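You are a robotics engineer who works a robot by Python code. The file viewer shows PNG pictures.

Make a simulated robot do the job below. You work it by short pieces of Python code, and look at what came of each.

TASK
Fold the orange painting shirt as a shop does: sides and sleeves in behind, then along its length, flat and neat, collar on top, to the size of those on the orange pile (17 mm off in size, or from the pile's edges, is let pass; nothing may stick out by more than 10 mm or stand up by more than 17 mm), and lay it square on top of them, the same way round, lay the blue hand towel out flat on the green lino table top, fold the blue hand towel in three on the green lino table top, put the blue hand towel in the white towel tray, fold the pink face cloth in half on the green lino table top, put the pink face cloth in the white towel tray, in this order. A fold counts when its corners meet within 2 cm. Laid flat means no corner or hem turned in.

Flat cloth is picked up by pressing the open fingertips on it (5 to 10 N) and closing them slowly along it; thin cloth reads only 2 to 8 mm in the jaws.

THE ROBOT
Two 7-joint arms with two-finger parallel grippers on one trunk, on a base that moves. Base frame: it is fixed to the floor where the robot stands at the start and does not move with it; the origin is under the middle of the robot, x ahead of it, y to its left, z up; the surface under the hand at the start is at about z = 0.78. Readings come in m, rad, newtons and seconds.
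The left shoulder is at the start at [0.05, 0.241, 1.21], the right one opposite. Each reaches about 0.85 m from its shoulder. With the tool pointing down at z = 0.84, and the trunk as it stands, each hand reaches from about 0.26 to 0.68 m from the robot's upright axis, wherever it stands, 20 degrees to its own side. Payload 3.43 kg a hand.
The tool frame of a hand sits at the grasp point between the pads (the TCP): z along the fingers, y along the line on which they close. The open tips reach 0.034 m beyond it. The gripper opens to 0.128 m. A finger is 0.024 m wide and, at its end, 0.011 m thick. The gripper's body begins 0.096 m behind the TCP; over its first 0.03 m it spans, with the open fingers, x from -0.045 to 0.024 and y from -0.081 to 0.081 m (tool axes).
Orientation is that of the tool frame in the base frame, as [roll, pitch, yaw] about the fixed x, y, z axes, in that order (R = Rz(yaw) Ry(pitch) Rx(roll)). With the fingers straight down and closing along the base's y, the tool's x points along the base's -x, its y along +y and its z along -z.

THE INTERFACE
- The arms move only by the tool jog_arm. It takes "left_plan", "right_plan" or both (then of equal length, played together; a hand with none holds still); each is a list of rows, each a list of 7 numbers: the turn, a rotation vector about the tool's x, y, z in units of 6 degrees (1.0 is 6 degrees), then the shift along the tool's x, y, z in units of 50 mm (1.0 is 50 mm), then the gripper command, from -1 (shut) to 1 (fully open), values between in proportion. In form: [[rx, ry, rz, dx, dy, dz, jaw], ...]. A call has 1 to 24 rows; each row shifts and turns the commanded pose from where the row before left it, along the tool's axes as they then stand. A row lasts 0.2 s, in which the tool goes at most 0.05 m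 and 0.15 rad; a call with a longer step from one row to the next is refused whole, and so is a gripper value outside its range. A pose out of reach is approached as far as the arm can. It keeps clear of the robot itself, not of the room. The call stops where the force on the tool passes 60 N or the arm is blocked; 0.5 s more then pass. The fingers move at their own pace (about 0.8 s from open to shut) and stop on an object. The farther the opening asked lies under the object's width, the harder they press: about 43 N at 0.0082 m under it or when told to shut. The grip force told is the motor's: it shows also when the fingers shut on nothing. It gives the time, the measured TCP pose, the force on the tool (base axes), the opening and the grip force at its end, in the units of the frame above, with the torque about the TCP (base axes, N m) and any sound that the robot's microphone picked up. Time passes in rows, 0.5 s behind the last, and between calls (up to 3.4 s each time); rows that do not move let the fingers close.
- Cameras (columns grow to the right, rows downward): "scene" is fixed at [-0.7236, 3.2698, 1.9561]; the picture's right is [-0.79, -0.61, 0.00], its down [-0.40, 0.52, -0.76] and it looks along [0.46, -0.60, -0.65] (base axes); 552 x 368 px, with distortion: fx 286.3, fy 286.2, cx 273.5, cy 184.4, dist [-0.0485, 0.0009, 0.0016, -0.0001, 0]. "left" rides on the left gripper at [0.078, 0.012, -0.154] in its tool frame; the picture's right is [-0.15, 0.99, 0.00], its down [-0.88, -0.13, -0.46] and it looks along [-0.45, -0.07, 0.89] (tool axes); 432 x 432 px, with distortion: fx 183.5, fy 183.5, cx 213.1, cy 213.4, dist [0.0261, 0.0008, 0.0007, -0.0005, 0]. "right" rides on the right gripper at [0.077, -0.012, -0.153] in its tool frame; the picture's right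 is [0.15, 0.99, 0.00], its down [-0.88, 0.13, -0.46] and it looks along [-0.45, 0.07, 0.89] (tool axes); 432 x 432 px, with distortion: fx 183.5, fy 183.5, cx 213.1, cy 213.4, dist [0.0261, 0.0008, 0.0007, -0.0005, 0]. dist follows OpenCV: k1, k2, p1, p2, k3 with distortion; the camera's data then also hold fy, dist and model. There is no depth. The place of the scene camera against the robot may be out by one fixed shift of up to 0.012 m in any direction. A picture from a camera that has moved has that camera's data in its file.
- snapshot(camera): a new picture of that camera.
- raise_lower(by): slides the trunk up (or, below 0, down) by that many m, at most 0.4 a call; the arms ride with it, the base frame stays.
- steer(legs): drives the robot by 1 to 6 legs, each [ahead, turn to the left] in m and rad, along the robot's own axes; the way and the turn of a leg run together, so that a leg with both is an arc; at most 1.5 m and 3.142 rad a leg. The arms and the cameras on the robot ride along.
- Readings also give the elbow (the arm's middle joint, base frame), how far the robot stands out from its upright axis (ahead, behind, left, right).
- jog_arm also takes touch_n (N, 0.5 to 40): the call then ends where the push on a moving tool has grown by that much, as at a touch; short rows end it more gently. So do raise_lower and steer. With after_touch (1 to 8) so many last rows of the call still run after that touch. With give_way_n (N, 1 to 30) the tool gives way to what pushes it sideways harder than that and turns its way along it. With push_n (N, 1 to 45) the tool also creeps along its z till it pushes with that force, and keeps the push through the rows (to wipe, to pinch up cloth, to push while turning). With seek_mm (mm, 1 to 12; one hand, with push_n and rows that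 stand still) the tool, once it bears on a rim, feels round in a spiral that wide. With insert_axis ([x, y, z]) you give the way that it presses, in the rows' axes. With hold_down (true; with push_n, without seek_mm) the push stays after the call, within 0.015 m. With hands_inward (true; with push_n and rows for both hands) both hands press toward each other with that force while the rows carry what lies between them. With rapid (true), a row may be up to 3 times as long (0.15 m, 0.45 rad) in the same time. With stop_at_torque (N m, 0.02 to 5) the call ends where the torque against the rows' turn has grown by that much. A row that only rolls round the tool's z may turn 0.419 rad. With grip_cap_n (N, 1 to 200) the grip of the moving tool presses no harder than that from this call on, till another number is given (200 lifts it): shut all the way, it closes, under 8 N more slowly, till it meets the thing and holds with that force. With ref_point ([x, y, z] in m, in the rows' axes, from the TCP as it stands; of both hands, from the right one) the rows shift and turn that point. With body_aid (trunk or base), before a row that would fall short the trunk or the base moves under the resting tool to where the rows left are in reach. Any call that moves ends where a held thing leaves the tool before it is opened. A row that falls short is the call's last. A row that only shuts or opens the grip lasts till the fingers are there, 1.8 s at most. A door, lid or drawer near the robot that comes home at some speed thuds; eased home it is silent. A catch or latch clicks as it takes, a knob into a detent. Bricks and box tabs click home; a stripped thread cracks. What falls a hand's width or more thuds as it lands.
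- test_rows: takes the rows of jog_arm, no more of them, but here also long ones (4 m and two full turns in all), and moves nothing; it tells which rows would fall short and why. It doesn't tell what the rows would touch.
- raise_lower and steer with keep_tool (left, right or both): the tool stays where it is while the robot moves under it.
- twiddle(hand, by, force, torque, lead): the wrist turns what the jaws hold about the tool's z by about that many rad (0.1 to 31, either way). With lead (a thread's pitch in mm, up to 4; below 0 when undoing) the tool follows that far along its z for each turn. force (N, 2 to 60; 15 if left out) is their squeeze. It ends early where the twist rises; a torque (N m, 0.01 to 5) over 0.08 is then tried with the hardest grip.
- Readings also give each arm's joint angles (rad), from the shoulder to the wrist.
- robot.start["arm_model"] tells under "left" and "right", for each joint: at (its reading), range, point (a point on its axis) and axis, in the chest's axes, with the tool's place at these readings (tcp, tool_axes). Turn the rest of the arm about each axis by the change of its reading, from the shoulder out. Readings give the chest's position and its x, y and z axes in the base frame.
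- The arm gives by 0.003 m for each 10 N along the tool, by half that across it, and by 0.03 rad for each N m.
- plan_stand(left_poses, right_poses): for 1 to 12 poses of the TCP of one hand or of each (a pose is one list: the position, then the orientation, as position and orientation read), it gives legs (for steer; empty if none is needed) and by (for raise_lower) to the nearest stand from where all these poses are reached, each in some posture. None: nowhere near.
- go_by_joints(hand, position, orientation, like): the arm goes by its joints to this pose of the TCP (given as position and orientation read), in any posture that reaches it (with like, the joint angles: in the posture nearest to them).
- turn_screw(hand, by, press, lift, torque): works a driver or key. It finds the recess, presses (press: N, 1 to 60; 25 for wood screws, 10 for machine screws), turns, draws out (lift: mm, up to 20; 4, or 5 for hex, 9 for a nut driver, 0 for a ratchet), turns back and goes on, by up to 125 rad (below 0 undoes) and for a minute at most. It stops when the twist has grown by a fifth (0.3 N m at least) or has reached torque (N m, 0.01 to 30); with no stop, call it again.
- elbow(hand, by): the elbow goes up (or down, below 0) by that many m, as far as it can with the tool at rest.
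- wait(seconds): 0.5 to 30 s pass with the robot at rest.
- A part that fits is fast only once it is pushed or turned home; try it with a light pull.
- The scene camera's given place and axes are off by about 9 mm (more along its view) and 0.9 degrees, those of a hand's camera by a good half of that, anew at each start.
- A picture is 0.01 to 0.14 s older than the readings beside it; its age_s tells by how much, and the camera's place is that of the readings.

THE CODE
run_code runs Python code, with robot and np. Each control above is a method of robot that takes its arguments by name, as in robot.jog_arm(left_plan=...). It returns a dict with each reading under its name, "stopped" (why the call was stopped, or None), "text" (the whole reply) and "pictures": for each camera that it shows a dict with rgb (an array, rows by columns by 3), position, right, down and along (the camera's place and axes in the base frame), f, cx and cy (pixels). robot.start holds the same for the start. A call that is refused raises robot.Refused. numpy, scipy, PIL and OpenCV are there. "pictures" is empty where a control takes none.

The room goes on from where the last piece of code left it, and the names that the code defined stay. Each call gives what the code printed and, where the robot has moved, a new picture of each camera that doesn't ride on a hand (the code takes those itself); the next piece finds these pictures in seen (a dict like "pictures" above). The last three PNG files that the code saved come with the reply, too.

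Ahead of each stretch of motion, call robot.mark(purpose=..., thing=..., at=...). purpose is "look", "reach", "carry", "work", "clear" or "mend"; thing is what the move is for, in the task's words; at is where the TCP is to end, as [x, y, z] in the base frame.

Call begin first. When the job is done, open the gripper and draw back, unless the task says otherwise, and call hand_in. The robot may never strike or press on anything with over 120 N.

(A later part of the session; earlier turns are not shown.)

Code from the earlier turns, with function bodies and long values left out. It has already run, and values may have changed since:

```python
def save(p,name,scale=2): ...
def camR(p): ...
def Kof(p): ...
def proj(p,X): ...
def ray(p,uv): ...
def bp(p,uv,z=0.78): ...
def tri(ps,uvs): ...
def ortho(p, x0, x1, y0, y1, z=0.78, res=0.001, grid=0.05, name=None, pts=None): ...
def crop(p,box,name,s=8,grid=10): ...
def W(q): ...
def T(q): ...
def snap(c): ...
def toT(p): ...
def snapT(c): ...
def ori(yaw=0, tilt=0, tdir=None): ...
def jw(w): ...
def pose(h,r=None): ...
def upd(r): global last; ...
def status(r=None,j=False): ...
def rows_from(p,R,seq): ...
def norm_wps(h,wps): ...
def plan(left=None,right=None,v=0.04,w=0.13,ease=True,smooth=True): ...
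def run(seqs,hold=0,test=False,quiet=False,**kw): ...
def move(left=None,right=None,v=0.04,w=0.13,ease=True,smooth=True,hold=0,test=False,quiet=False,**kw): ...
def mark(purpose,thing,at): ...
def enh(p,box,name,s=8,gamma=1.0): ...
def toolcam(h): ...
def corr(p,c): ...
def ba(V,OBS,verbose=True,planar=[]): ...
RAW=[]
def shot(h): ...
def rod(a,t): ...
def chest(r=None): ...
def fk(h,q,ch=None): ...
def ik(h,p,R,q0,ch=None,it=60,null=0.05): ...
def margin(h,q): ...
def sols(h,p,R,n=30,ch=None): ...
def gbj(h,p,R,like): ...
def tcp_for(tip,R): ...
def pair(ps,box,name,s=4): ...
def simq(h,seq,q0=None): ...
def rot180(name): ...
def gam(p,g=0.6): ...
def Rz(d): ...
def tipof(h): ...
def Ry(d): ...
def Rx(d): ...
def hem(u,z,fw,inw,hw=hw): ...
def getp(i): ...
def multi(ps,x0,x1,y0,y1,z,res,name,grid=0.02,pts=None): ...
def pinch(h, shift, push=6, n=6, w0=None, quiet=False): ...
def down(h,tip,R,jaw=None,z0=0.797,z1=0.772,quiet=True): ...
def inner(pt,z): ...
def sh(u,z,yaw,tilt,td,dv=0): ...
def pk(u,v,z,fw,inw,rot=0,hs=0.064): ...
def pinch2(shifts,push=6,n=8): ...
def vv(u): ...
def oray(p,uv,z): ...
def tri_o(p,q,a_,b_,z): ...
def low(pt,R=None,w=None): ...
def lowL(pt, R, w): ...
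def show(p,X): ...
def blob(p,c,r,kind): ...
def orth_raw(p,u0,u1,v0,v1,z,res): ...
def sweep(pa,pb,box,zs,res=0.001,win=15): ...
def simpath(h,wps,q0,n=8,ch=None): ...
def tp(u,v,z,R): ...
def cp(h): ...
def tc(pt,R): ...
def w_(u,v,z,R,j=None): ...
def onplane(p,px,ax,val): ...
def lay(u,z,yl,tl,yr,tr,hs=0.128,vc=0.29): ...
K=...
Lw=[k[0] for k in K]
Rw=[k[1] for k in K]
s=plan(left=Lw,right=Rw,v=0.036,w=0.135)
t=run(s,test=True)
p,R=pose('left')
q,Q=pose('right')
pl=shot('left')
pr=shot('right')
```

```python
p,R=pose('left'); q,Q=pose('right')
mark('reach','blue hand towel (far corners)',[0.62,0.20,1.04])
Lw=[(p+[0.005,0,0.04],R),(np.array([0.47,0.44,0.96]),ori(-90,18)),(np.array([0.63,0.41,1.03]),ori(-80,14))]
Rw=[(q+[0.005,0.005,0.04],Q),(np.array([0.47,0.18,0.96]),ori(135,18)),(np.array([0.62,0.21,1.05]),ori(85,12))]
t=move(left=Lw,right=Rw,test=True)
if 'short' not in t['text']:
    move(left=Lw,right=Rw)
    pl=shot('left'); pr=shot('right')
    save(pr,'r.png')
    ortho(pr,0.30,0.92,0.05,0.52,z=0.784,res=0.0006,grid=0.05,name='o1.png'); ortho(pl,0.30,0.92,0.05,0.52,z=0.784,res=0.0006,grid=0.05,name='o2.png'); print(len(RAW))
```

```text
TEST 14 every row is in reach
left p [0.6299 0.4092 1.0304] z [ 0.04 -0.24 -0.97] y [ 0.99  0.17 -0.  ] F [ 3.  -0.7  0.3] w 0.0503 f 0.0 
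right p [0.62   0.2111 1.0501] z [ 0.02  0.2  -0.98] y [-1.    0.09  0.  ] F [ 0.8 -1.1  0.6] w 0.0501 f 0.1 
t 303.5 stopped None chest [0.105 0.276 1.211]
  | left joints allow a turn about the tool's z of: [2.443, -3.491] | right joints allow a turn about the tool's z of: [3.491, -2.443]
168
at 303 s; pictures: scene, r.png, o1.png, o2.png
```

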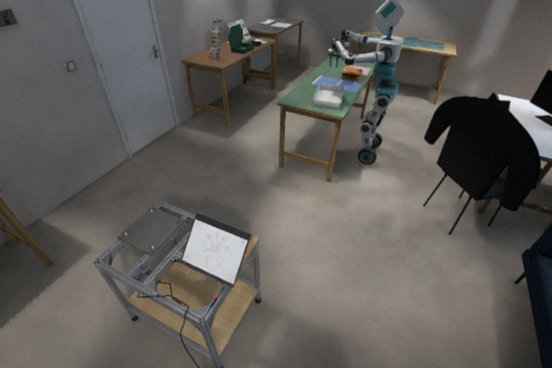

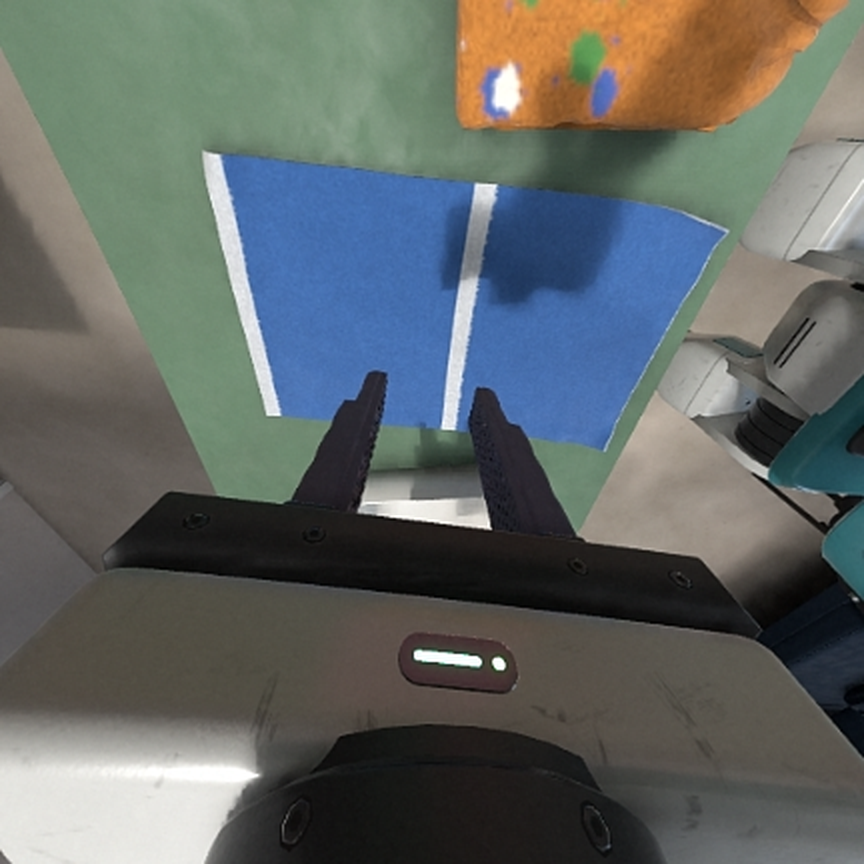

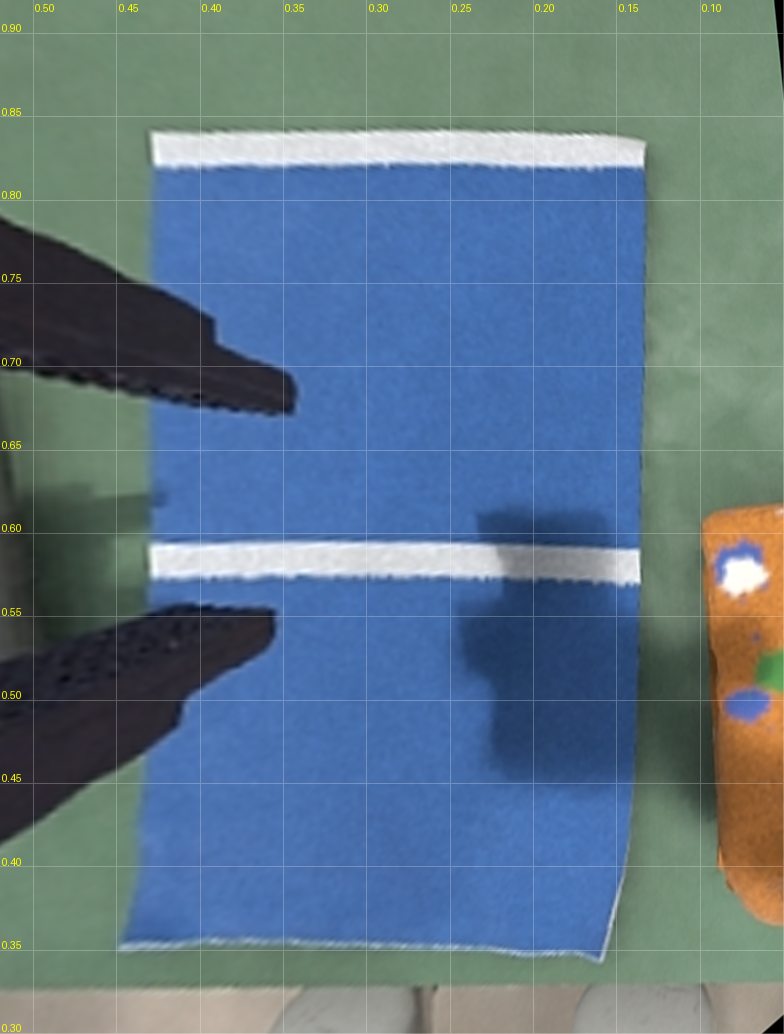

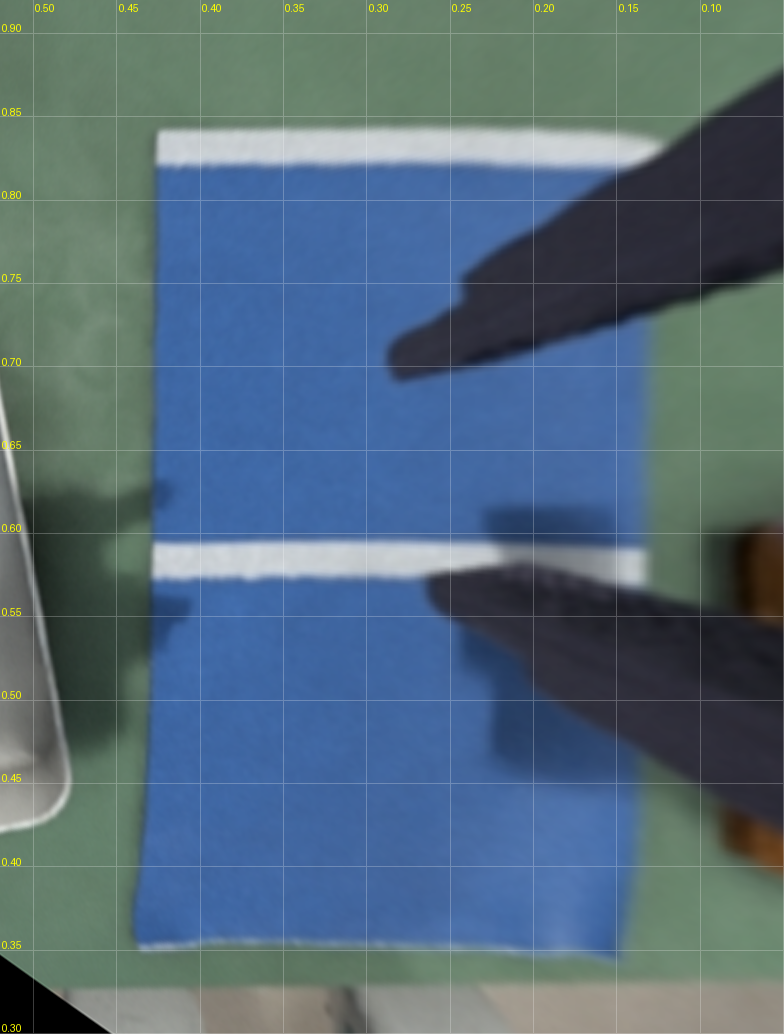

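```python
def px_of(p,u,v,z=0.784): return tuple(proj(p,np.array([u,v,z]))[0])
for nm,a,b in [('near R',(0.343,0.158),(0.344,0.147)),('near L',(0.351,0.448),(0.351,0.437)),('far L',(0.841,0.430),(0.842,0.426)),('far R',(0.835,0.133),(0.835,0.122)),('stripe L',(0.583,0.431),(0.583,0.428)),('stripe R',(0.581,0.136),(0.581,0.131))]:
    X,e=tri([pr,pl],[px_of(pr,*a),px_of(pl,*b)]); print(nm,X.round(4),np.round(e,1))
print(tri([getp(165),pr],[(220,207.5),px_of(pr,0.343,0.158)]), tri([getp(164),pr],[(182,183),px_of(pr,0.351,0.448)]))
crop(pr,(300,85,380,165),'c.png',s=10,grid=10)
```

```text
near R [0.3506 0.1564 0.7939] [0.4 0.3]
near L [0.358  0.4392 0.7941] [0.1 0.2]
far L [0.8394 0.427  0.7879] [0.1 0.2]
far R [0.8297 0.1322 0.7938] [0.1 0.1]
stripe L [0.5833 0.4287 0.7868] [0. 0.]
stripe R [0.5815 0.1356 0.7885] [0. 0.]
(array([0.35145391, 0.15705835, 0.79660012]), [0.7687995988246942, 0.5700863095507948]) (array([0.35561906, 0.44057298, 0.79288005]), [1.173336371523191, 0.4484319747839562])
at 303 s; pictures: c.png
```

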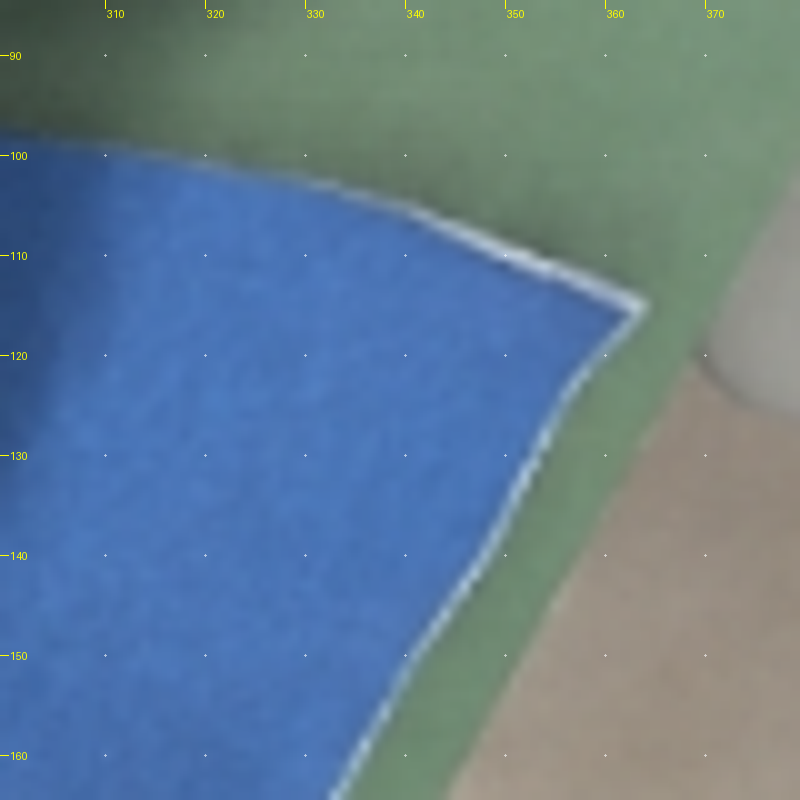

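```python
def diag_tip(C,o,R,d,w):
    o=np.array(o,float); o/=np.linalg.norm(o)
    return np.array(C)-d*o+w/2*o-0.012*R[:2,0]*(R[2,0]<-0.05), np.r_[-(w/2-0.002)*o,0]
RLd,RRd=ori(-45,41),ori(45,41); wv_=0.046
tL,sL=diag_tip((0.839,0.427),(1,1),RLd,0.035,wv_); tR,sR=diag_tip((0.834,0.133),(1,-1),RRd,0.035,wv_)
print(tL,tR)
Lw=[(tcp_for([*(tL-[0.02,-0.01]),0.87],RLd),RLd,jw(wv_)),(tcp_for([*tL,0.805],RLd),RLd,jw(wv_))]
Rw=[(tcp_for([*(tR-[0.02,-0.01]),0.87],RRd),RRd,jw(wv_)),(tcp_for([*tR,0.805],RRd),RRd,jw(wv_))]
t=move(left=Lw+[(tcp_for([*tL,0.783],RLd),RLd)],right=Rw+[(tcp_for([*tR,0.783],RRd),RRd)],test=True)
if 'short' not in t['text']:
    mark('reach','blue hand towel (far corners)',Rw[-1][0])
    move(left=Lw,right=Rw,v=0.035); status(j=True)
    pl=shot('left'); pr=shot('right')
    crop(pl,(140,110,290,240),'c.png',s=6,grid=10); crop(pr,(140,110,290,240),'c2.png',s=6,grid=10)
```

```text
[0.83691864 0.4121108 ] [0.83191864 0.1478892 ]
TEST 10 every row is in reach
left p [0.8217 0.4285 0.8311] z [ 0.47 -0.46 -0.75] y [0.7  0.71 0.  ] F [ 1.5 -1.  -0.3] w 0.0463 f 0.0 
right p [0.8161 0.1327 0.8305] z [ 0.47  0.47 -0.75] y [-0.71  0.71 -0.  ] F [-0.7 -0.9  0.7] w 0.0461 f 0.0 
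t 305.9 stopped None chest [0.105 0.276 1.211]
  | left joints allow a turn about the tool's z of: [2.094, -3.84] | right joints allow a turn about the tool's z of: [3.665, -2.269]
left p [0.8217 0.4285 0.8311] z [ 0.47 -0.46 -0.75] y [0.7  0.71 0.  ] F [ 1.5 -1.  -0.3] w 0.0463 f 0.0 ('q', [1.07, 0.243, -0.974, 0.56, 1.445, -0.819, -0.82], 'elb', array([0.42, 0.58, 1.08]))
right p [0.8161 0.1327 0.8305] z [ 0.47  0.47 -0.75] y [-0.71  0.71 -0.  ] F [-0.7 -0.9  0.7] w 0.0461 f 0.0 ('q', [1.012, 0.354, -0.983, 0.747, 1.389, -0.806, -0.684], 'elb', array([ 0.42, -0.05,  1.06]))
t 305.9 stopped None chest [0.105 0.276 1.211]
  | left joints allow a turn about the tool's z of: [2.094, -3.84] | right joints allow a turn about the tool's z of: [3.665, -2.269]
at 306 s; pictures: scene, c.png, c2.png
```

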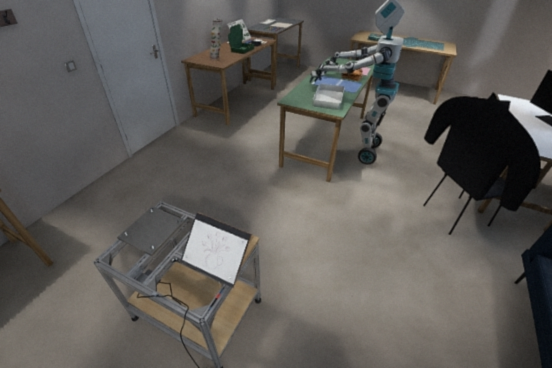

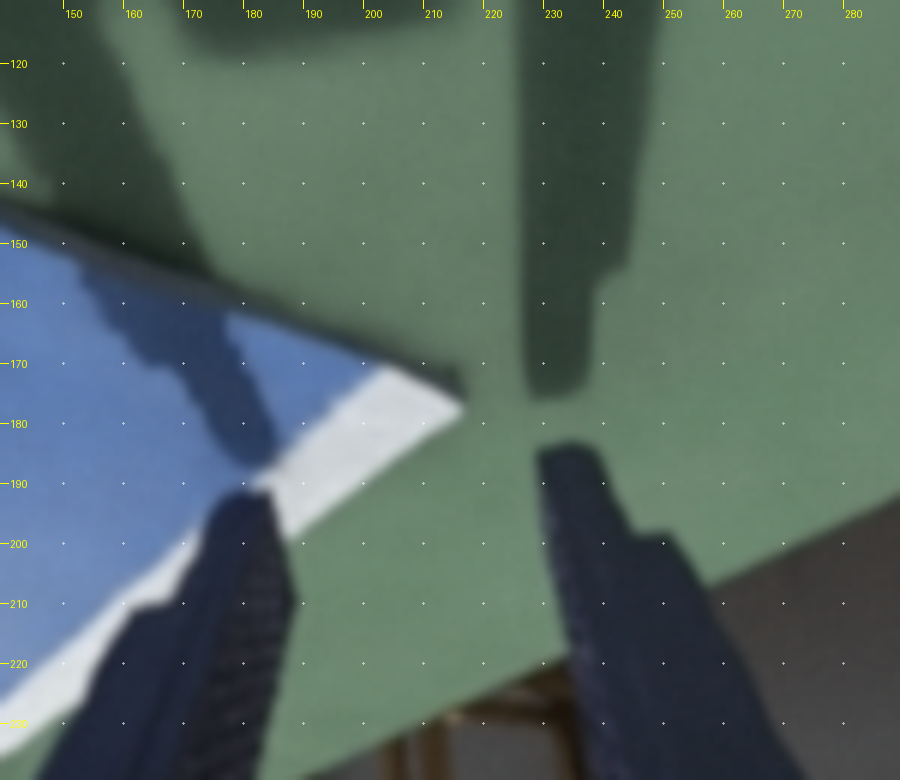

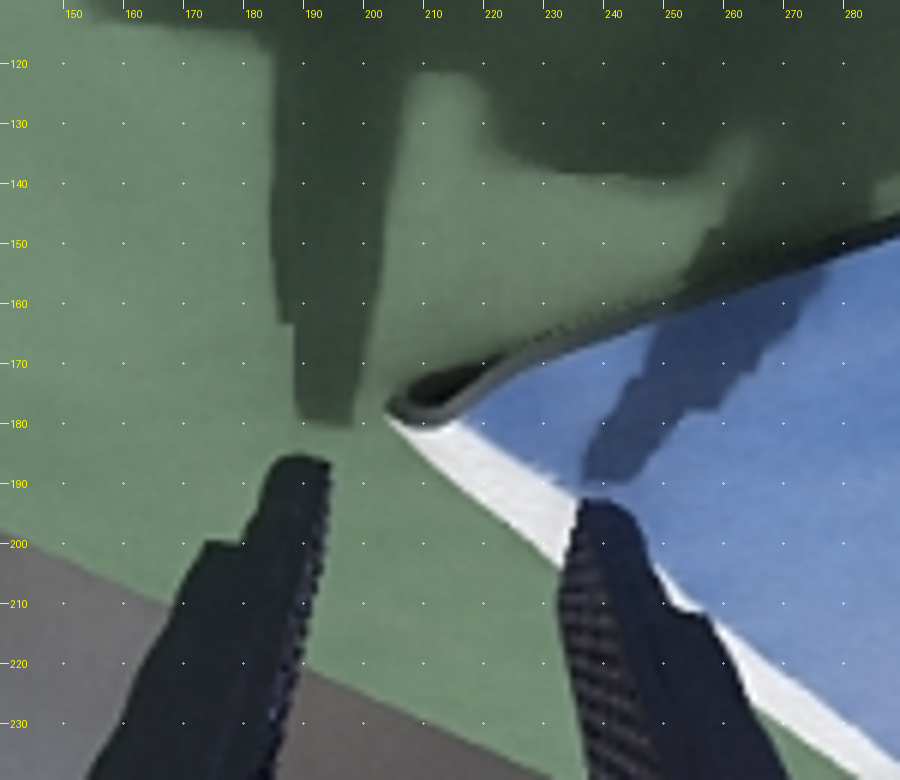

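```python
for h,t_,R in (('left',tL,RLd),('right',tR,RRd)):
    r=move(**{h:[(tcp_for([*t_,0.781],R),R)]},v=0.004,ease=False,touch_n=5,quiet=True); print(h,tipof(h).round(4),r['stopped'] is not None)
if max(tipof('left')[2],tipof('right')[2])<0.795:
    mark('work','blue hand towel (pinch up the far corners)',pose('right')[0]+sR)
    pinch2({'left':sL,'right':sR},push=5,n=6)
pl=shot('left'); pr=shot('right')
crop(pl,(140,110,290,240),'c.png',s=6,grid=10); crop(pr,(140,110,290,240),'c2.png',s=6,grid=10); print(cp('left'),cp('right'))
```

```text
left [0.8371 0.4121 0.7914] True
right [0.8319 0.1487 0.7923] True
left p [0.8088 0.4121 0.8161] z [ 0.47 -0.46 -0.75] y [0.7  0.71 0.  ] F [0.6 1.2 4.7] w 0.0025 f 43.4 
right p [0.8031 0.1484 0.8169] z [ 0.47  0.46 -0.75] y [-0.7   0.71 -0.  ] F [ 1.8 -3.5  6. ] w 0.0036 f 43.3 
t 311.4 stopped None chest [0.104 0.276 1.212]
  | left joints allow a turn about the tool's z of: [2.269, -3.84] | right joints allow a turn about the tool's z of: [3.665, -2.269]
[0.81877543 0.40232667 0.78973793] [0.81303218 0.15821783 0.79053773]
at 311 s; pictures: scene, c.png, c2.png
```

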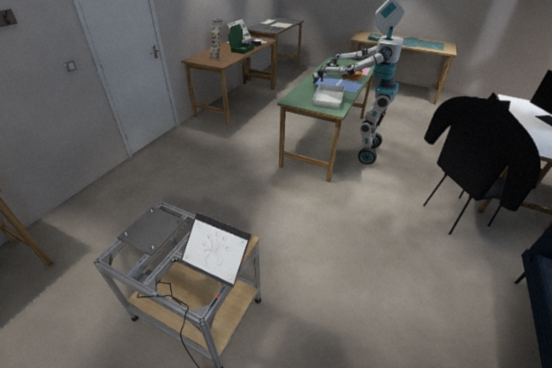

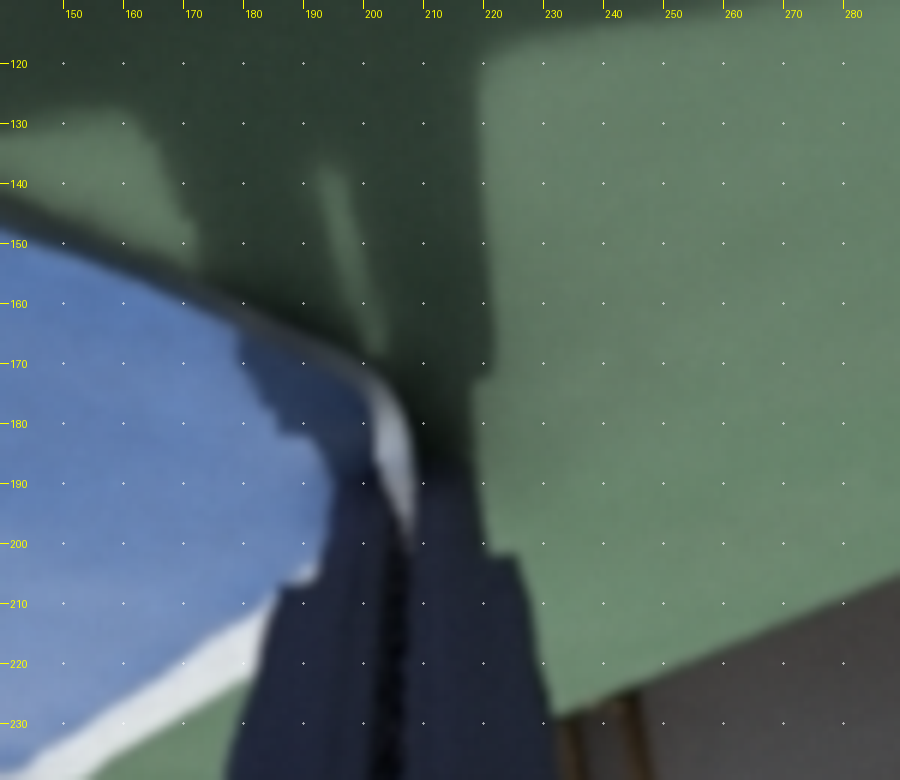

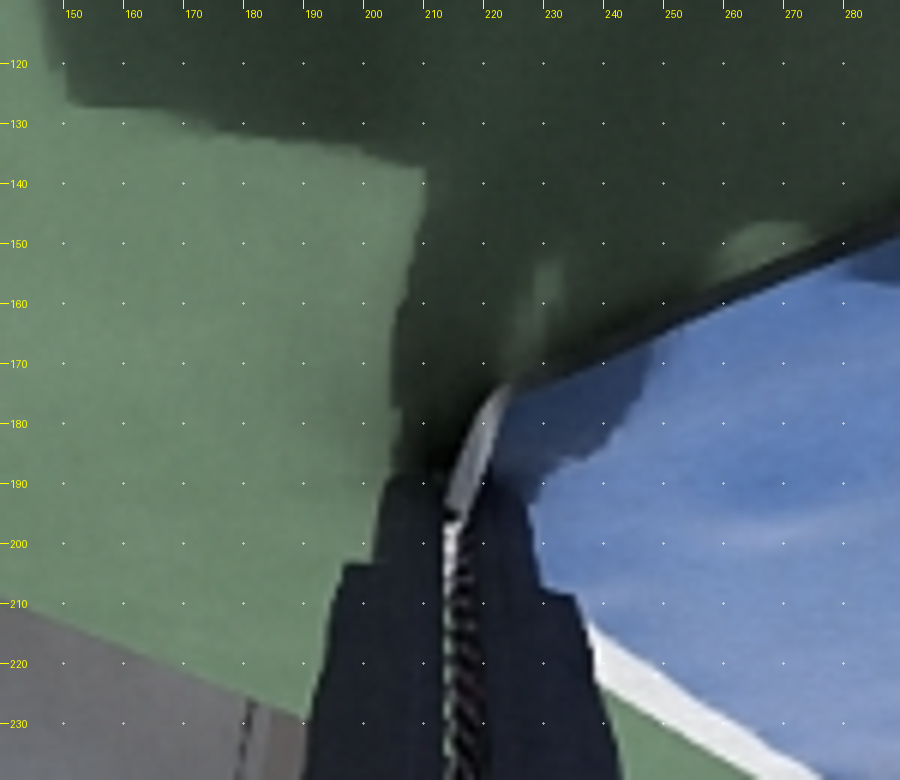

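```python
def fk2(u,z,a,du=0.0,dv=0.0):  # a: 0..1 progress of the hand turn
    return w_(u,0.402+dv,z,ori(-45-85*a,41-26*a)),w_(u+du,0.158+dv,z,ori(45+85*a,41-34*a))
K=[fk2(0.812,0.815,0.03,-0.005),fk2(0.79,0.855,0.12,-0.005),fk2(0.745,0.893,0.28,-0.003,0.001),fk2(0.68,0.905,0.5,0,0.002),fk2(0.615,0.882,0.74,0.003,0.003),fk2(0.565,0.835,0.93,0.005,0.003),fk2(0.542,0.799,1,0.005,0.003)]
Lw=[k[0] for k in K]; Rw=[k[1] for k in K]
s=plan(left=Lw,right=Rw,v=0.026,w=0.11); print(len(s['left']),simq('left',s['left']),simq('right',s['right']))
t=run(s,test=True)
if 'short' not in t['text']:
    mark('work','blue hand towel (fold the far third in)',Rw[-1][0])
    run(s)
    pl=shot('left'); pr=shot('right'); ps=snapT('scene')
    save(pl,'l.png'); save(pr,'r.png'); crop(ps,(290,20,400,120),'s.png',s=8,grid=20)
```

```text
18 (array([ 1.13,  0.59, -1.44,  1.55,  1.47, -1.39, -1.38]), np.float64(0.0), np.float64(0.52), array([0.39, 0.68, 1.1 ])) (array([ 1.18,  0.59, -1.52,  1.65,  1.35, -1.39, -1.19]), np.float64(0.0), np.float64(0.52), array([ 0.41, -0.11,  1.11]))
TEST 18 every row is in reach
left p [0.5414 0.404  0.8279] z [-0.17 -0.2  -0.96] y [ 0.77 -0.64  0.  ] F [ 0.5 -1.8  2.7] w 0.0025 f 42.6 
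right p [0.5461 0.1646 0.8316] z [-0.08  0.1  -0.99] y [-0.76 -0.64 -0.  ] F [ 5.1  4.  12.6] w 0.0039 f 42.7 
t 315.6 stopped None chest [0.104 0.276 1.211]
  | left joints allow a turn about the tool's z of: [1.571, -4.712] | right joints allow a turn about the tool's z of: [4.538, -1.745]
at 316 s; pictures: scene, l.png, r.png, s.png
```

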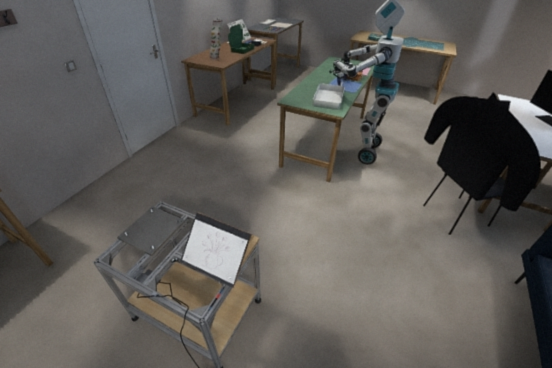

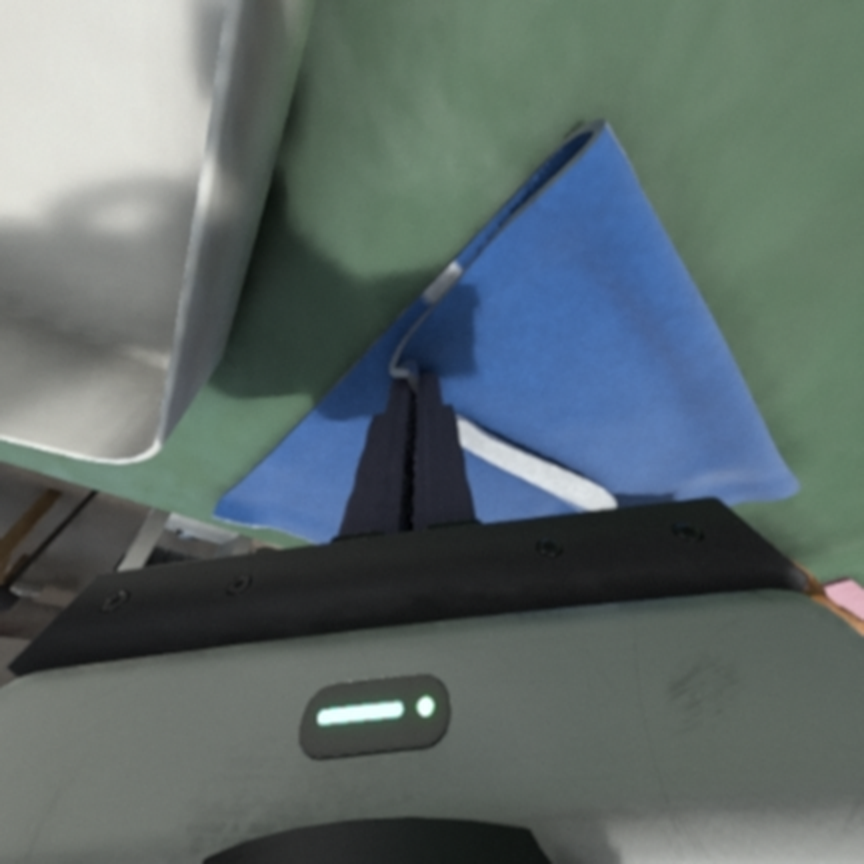

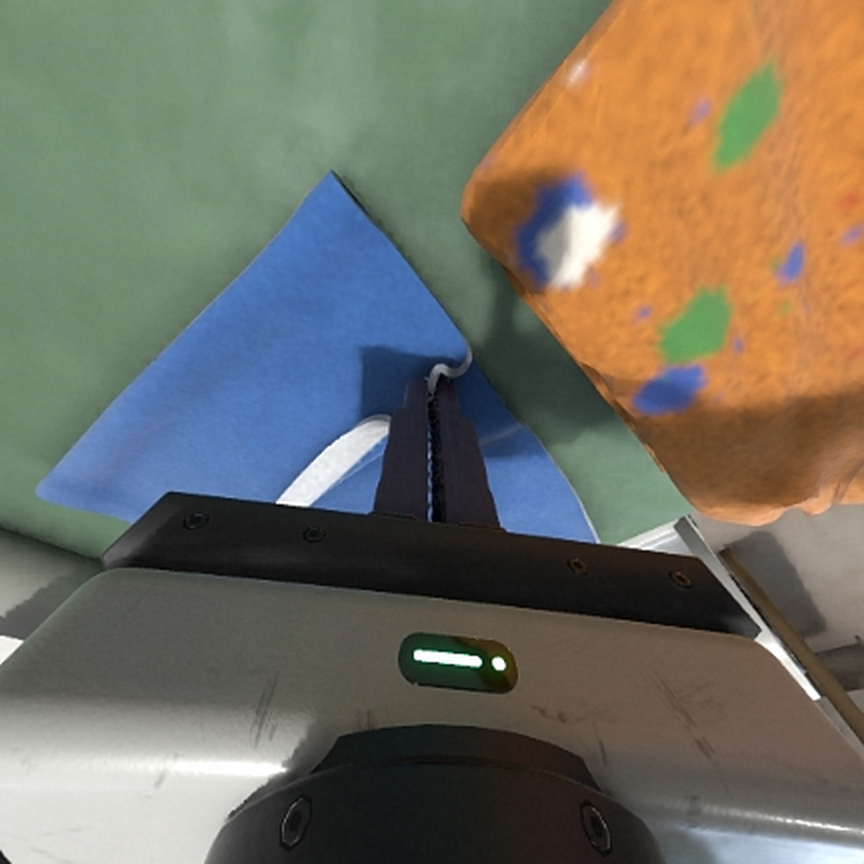

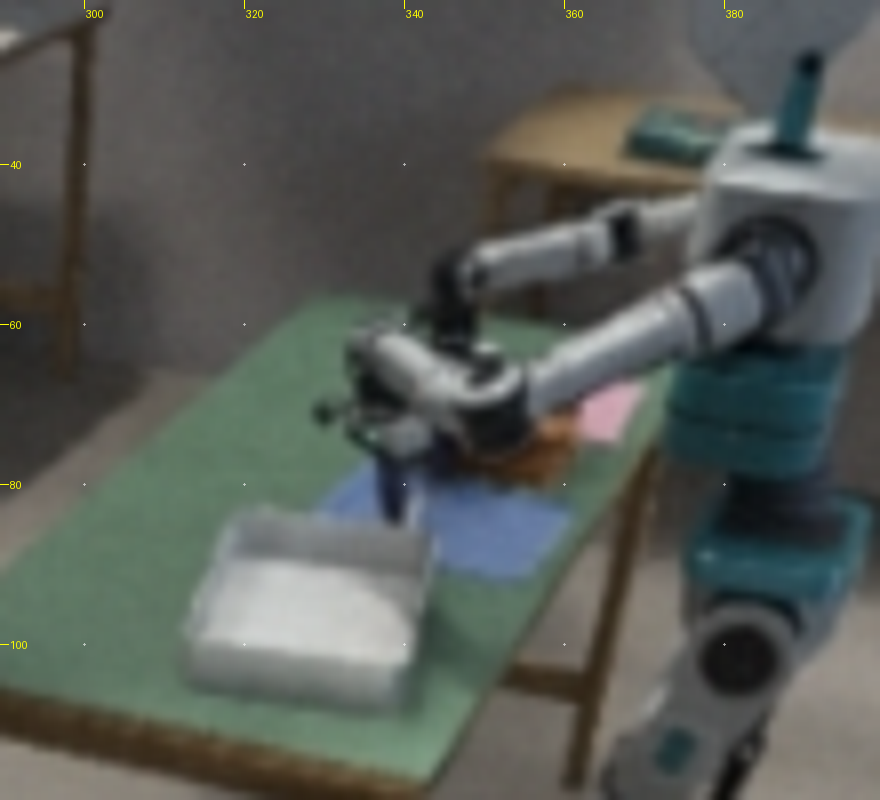

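```python
crop(pl,(170,120,270,230),'c.png',s=9,grid=10); crop(pr,(170,150,280,240),'c2.png',s=9,grid=10)
print('nose L',bp(pl,(303,61),0.792),bp(pr,(18,246),0.792),'nose R',bp(pr,(166,85),0.792),bp(pl,(399,244),0.792))
print('edge',bp(pl,(230,222),0.792),bp(pl,(285,249),0.792),bp(pr,(192,215),0.792),bp(pr,(155,252),0.792))
```

```text
nose L [[0.66348305 0.4219707  0.792     ]] [[0.66056069 0.43561895 0.792     ]] nose R [[0.64949359 0.13027184 0.792     ]] [[0.64912477 0.11330547 0.792     ]]
edge [[0.52040869 0.34816745 0.792     ]] [[0.53221185 0.24100891 0.792     ]] [[0.54014109 0.20774792 0.792     ]] [[0.52745493 0.29656235 0.792     ]]
at 316 s; pictures: c.png, c2.png
```

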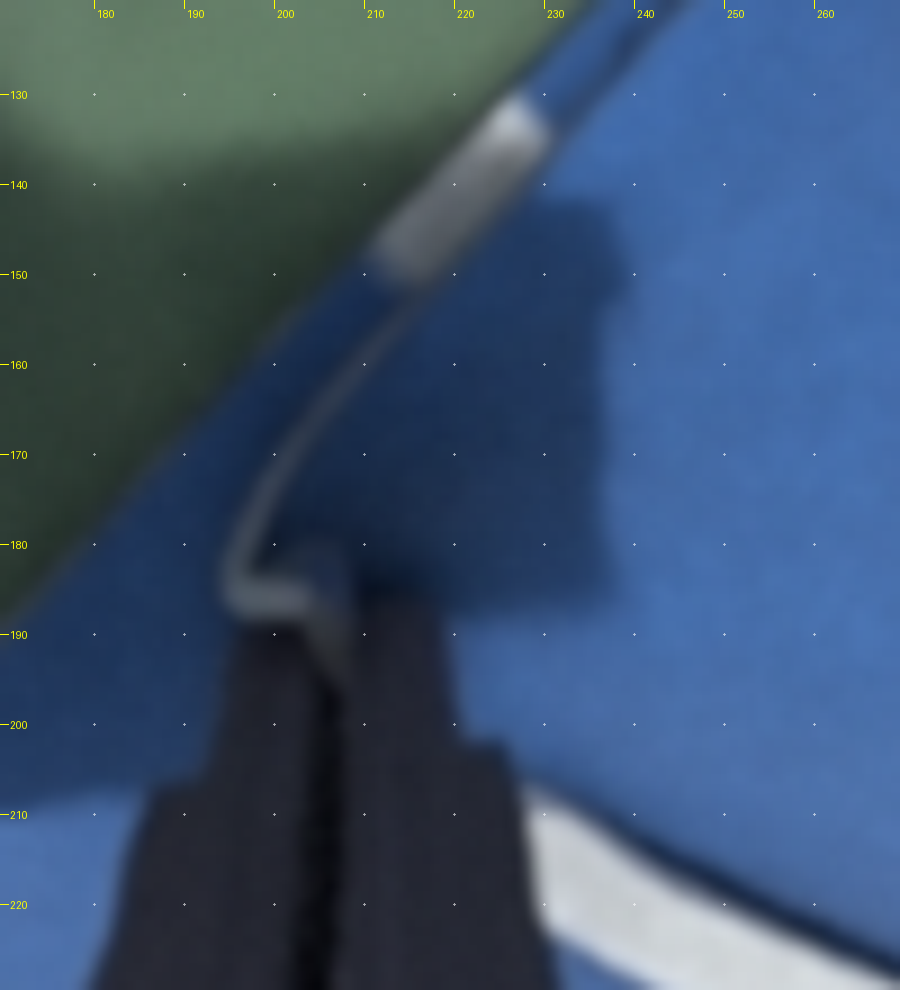

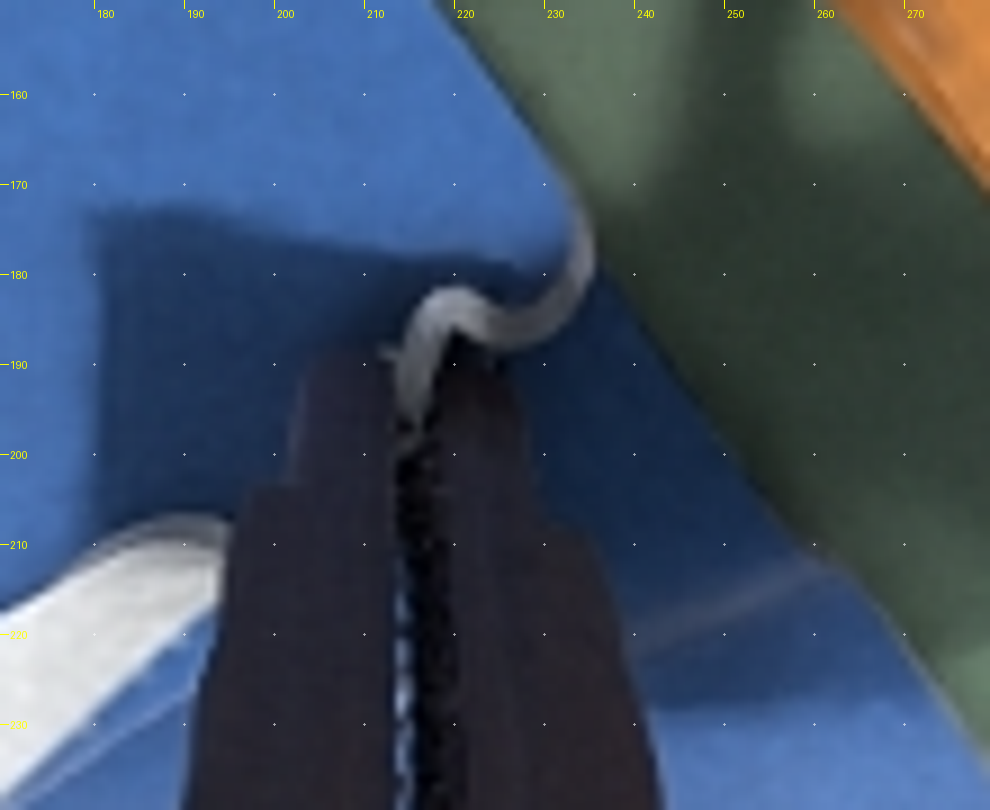

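```python
ortho(pl,0.32,0.72,0.08,0.48,z=0.787,res=0.0004,grid=0.02,name='o1.png'); ortho(pr,0.32,0.72,0.08,0.48,z=0.787,res=0.0004,grid=0.02,name='o2.png')
print(tri([pl,pr],[(303,61),(18,246)]),tri([pl,pr],[(399,244),(166,85)]))
```

```text
(array([0.66053004, 0.42445794, 0.7985325 ]), [2.7087683838023486, 1.3113744511841772]) (array([0.64823338, 0.1290302 , 0.79898308]), [0.18954209867490038, 0.33002221569292006])
at 316 s; pictures: o1.png, o2.png
```

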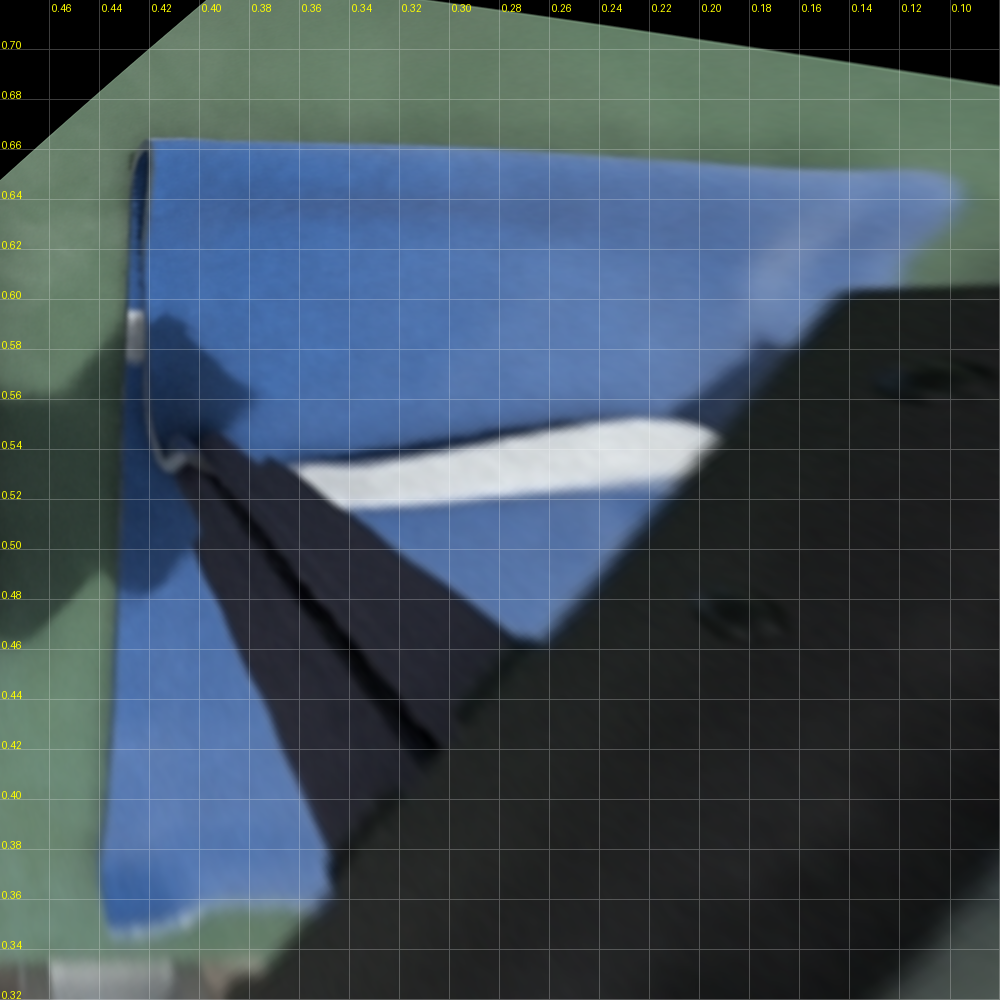

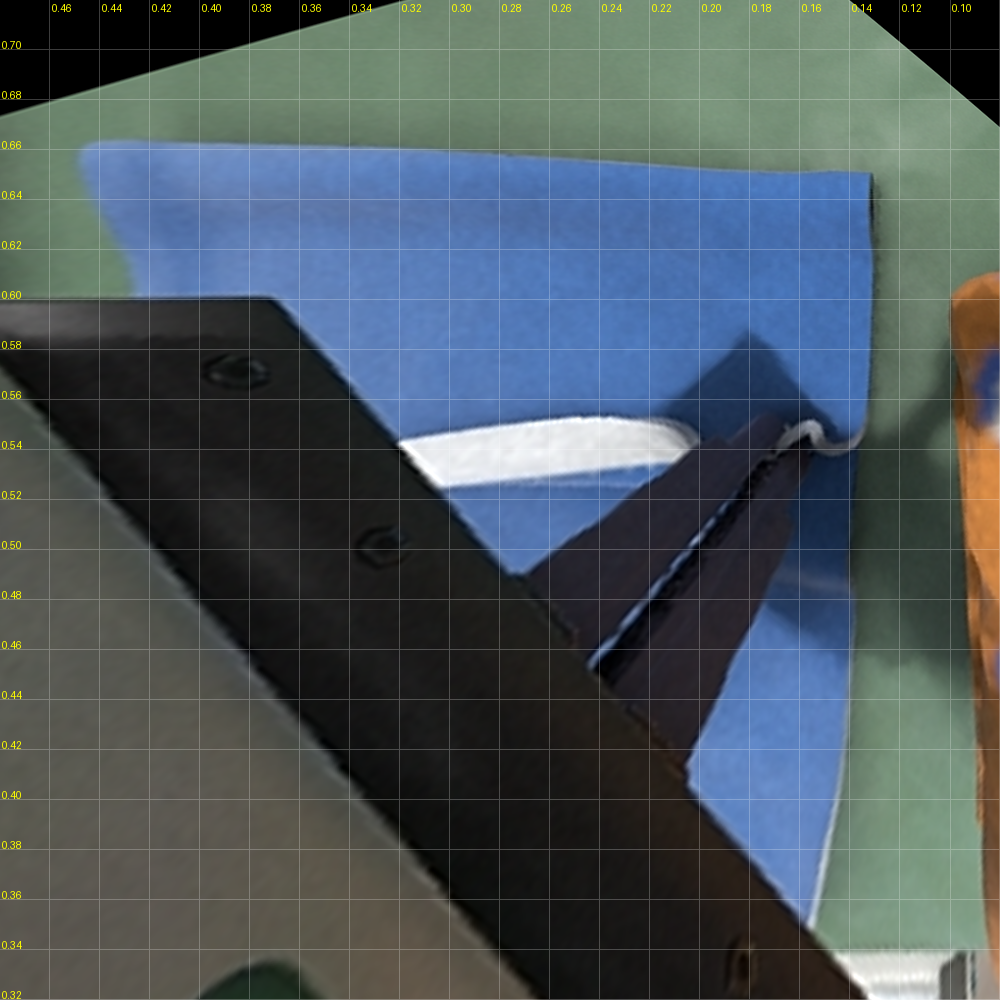

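```python
K=[fk2(0.555,0.822,0.97,0.005,0.003),fk2(0.61,0.865,0.8,0.004,0.003),fk2(0.69,0.895,0.5,0,0.002),fk2(0.772,0.875,0.25,-0.002,0.001),
   fk2(0.72,0.888,0.42,-0.002,0.001),fk2(0.665,0.875,0.62,0,0.002),fk2(0.62,0.845,0.8,0.002,0.003),fk2(0.587,0.82,0.93,0.003,0.003),fk2(0.56,0.809,1,0.003,0.003)]
Lw=[k[0] for k in K]; Rw=[k[1] for k in K]
s=plan(left=Lw,right=Rw,v=0.026,w=0.12); print(len(s['left']))
t=run(s,test=True)
if 'short' not in t['text']:
    mark('mend','blue hand towel (re-lay the far third)',Rw[-1][0])
    move(left=Lw[:4],right=Rw[:4],v=0.028,w=0.13,quiet=True)
    mark('work','blue hand towel (fold the far third in)',Rw[-1][0])
    move(left=Lw[4:],right=Rw[4:],v=0.022,w=0.11)
    pl=shot('left'); pr=shot('right')
    ortho(pl,0.32,0.72,0.08,0.48,z=0.79,res=0.0004,grid=0.02,name='o1.png'); ortho(pr,0.32,0.72,0.08,0.48,z=0.79,res=0.0004,grid=0.02,name='o2.png')
```

```text
23
TEST 23 every row is in reach
left p [0.5594 0.4054 0.8397] z [-0.17 -0.2  -0.96] y [ 0.77 -0.64 -0.  ] F [ 1.6 -1.2  0.6] w 0.0023 f 42.5 
right p [0.5607 0.1638 0.8382] z [-0.08  0.1  -0.99] y [-0.77 -0.64 -0.  ] F [4.4 2.3 5. ] w 0.0038 f 42.8 
t 321.8 stopped None chest [0.105 0.276 1.211]
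  | left joints allow a turn about the tool's z of: [1.571, -4.712] | right joints allow a turn about the tool's z of: [4.538, -1.745]
at 322 s; pictures: scene, o1.png, o2.png
```

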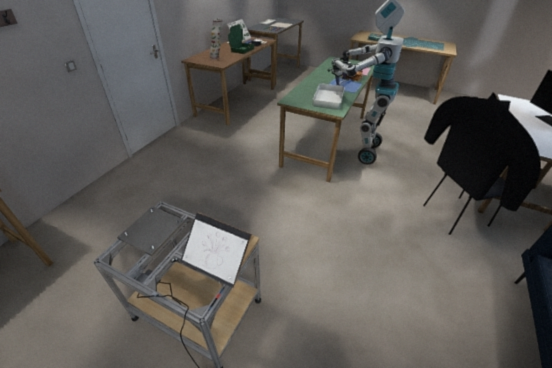

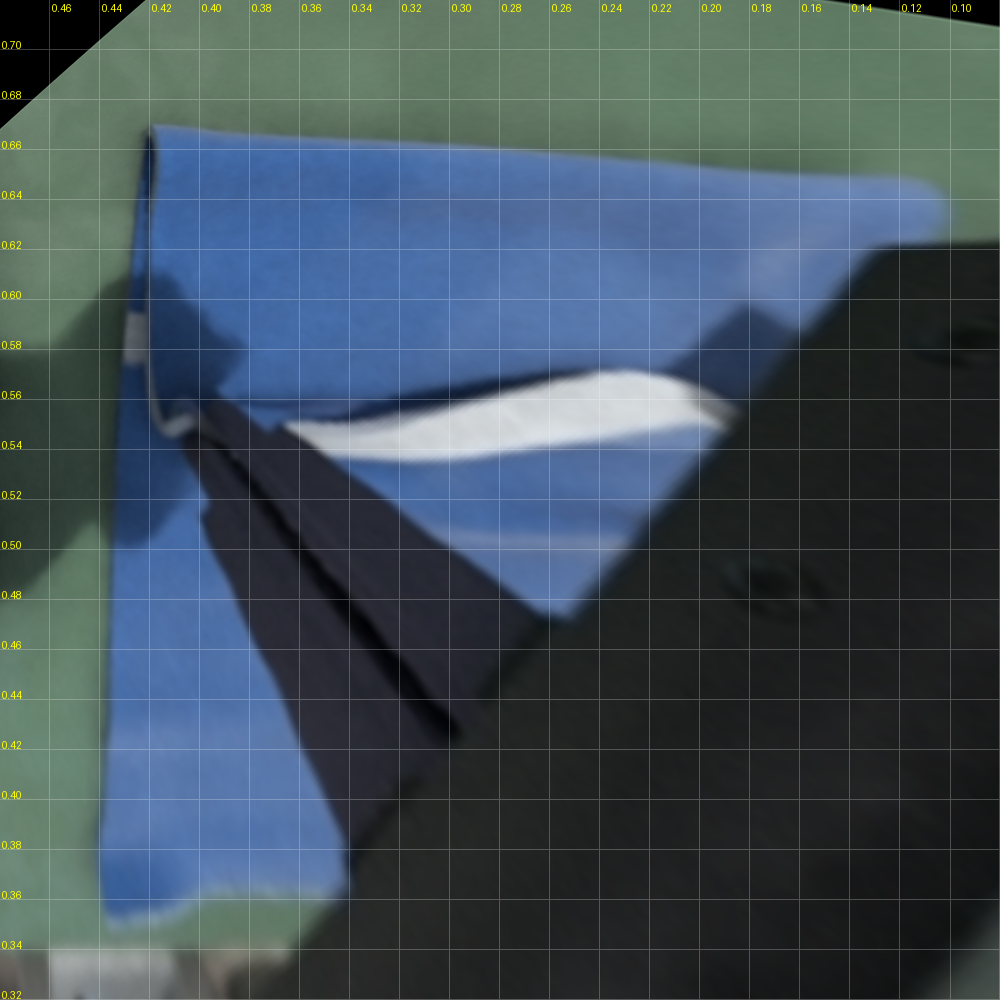

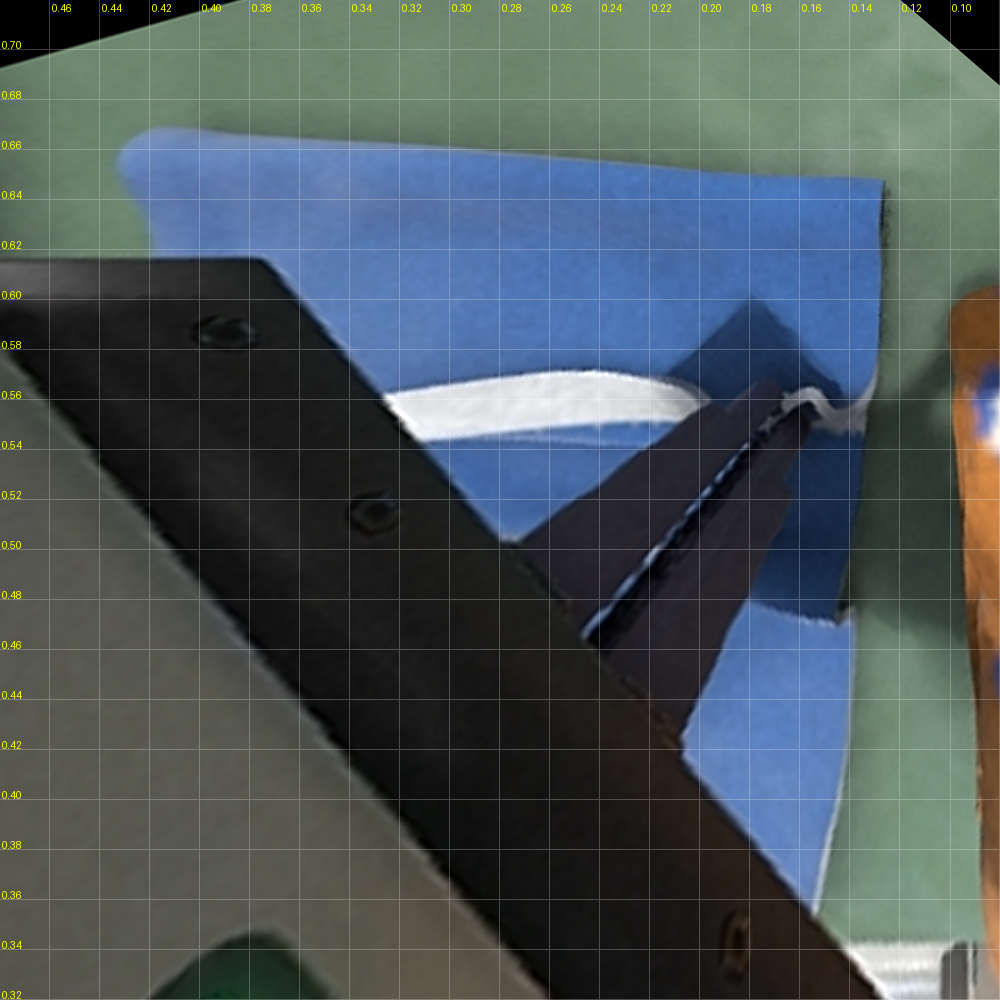

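```python
p,R=pose('left'); q,Q=pose('right')
mark('mend','blue hand towel (slide the wrinkle out)',q+[0.027,0.003,-0.005])
move(right=[(q+[0.001,0,-0.005],Q),(q+[0.028,0.003,-0.005],Q)],v=0.007,smooth=False)
pr=shot('right'); pl=shot('left')
ortho(pl,0.32,0.72,0.08,0.48,z=0.79,res=0.0004,grid=0.02,name='o1.png'); ortho(pr,0.32,0.72,0.08,0.48,z=0.79,res=0.0004,grid=0.02,name='o2.png')
```

```text
left p [0.5597 0.4053 0.8402] z [-0.17 -0.2  -0.96] y [ 0.77 -0.64 -0.  ] F [ 1.4 -0.5  0.1] w 0.0023 f 42.3 
right p [0.5894 0.1663 0.8339] z [-0.08  0.1  -0.99] y [-0.77 -0.64  0.  ] F [0.4 1.6 6.5] w 0.0036 f 42.8 
t 323.4 stopped None chest [0.105 0.276 1.211]
  | right joints allow a turn about the tool's z of: [4.712, -1.571]
at 323 s; pictures: scene, o1.png, o2.png
```

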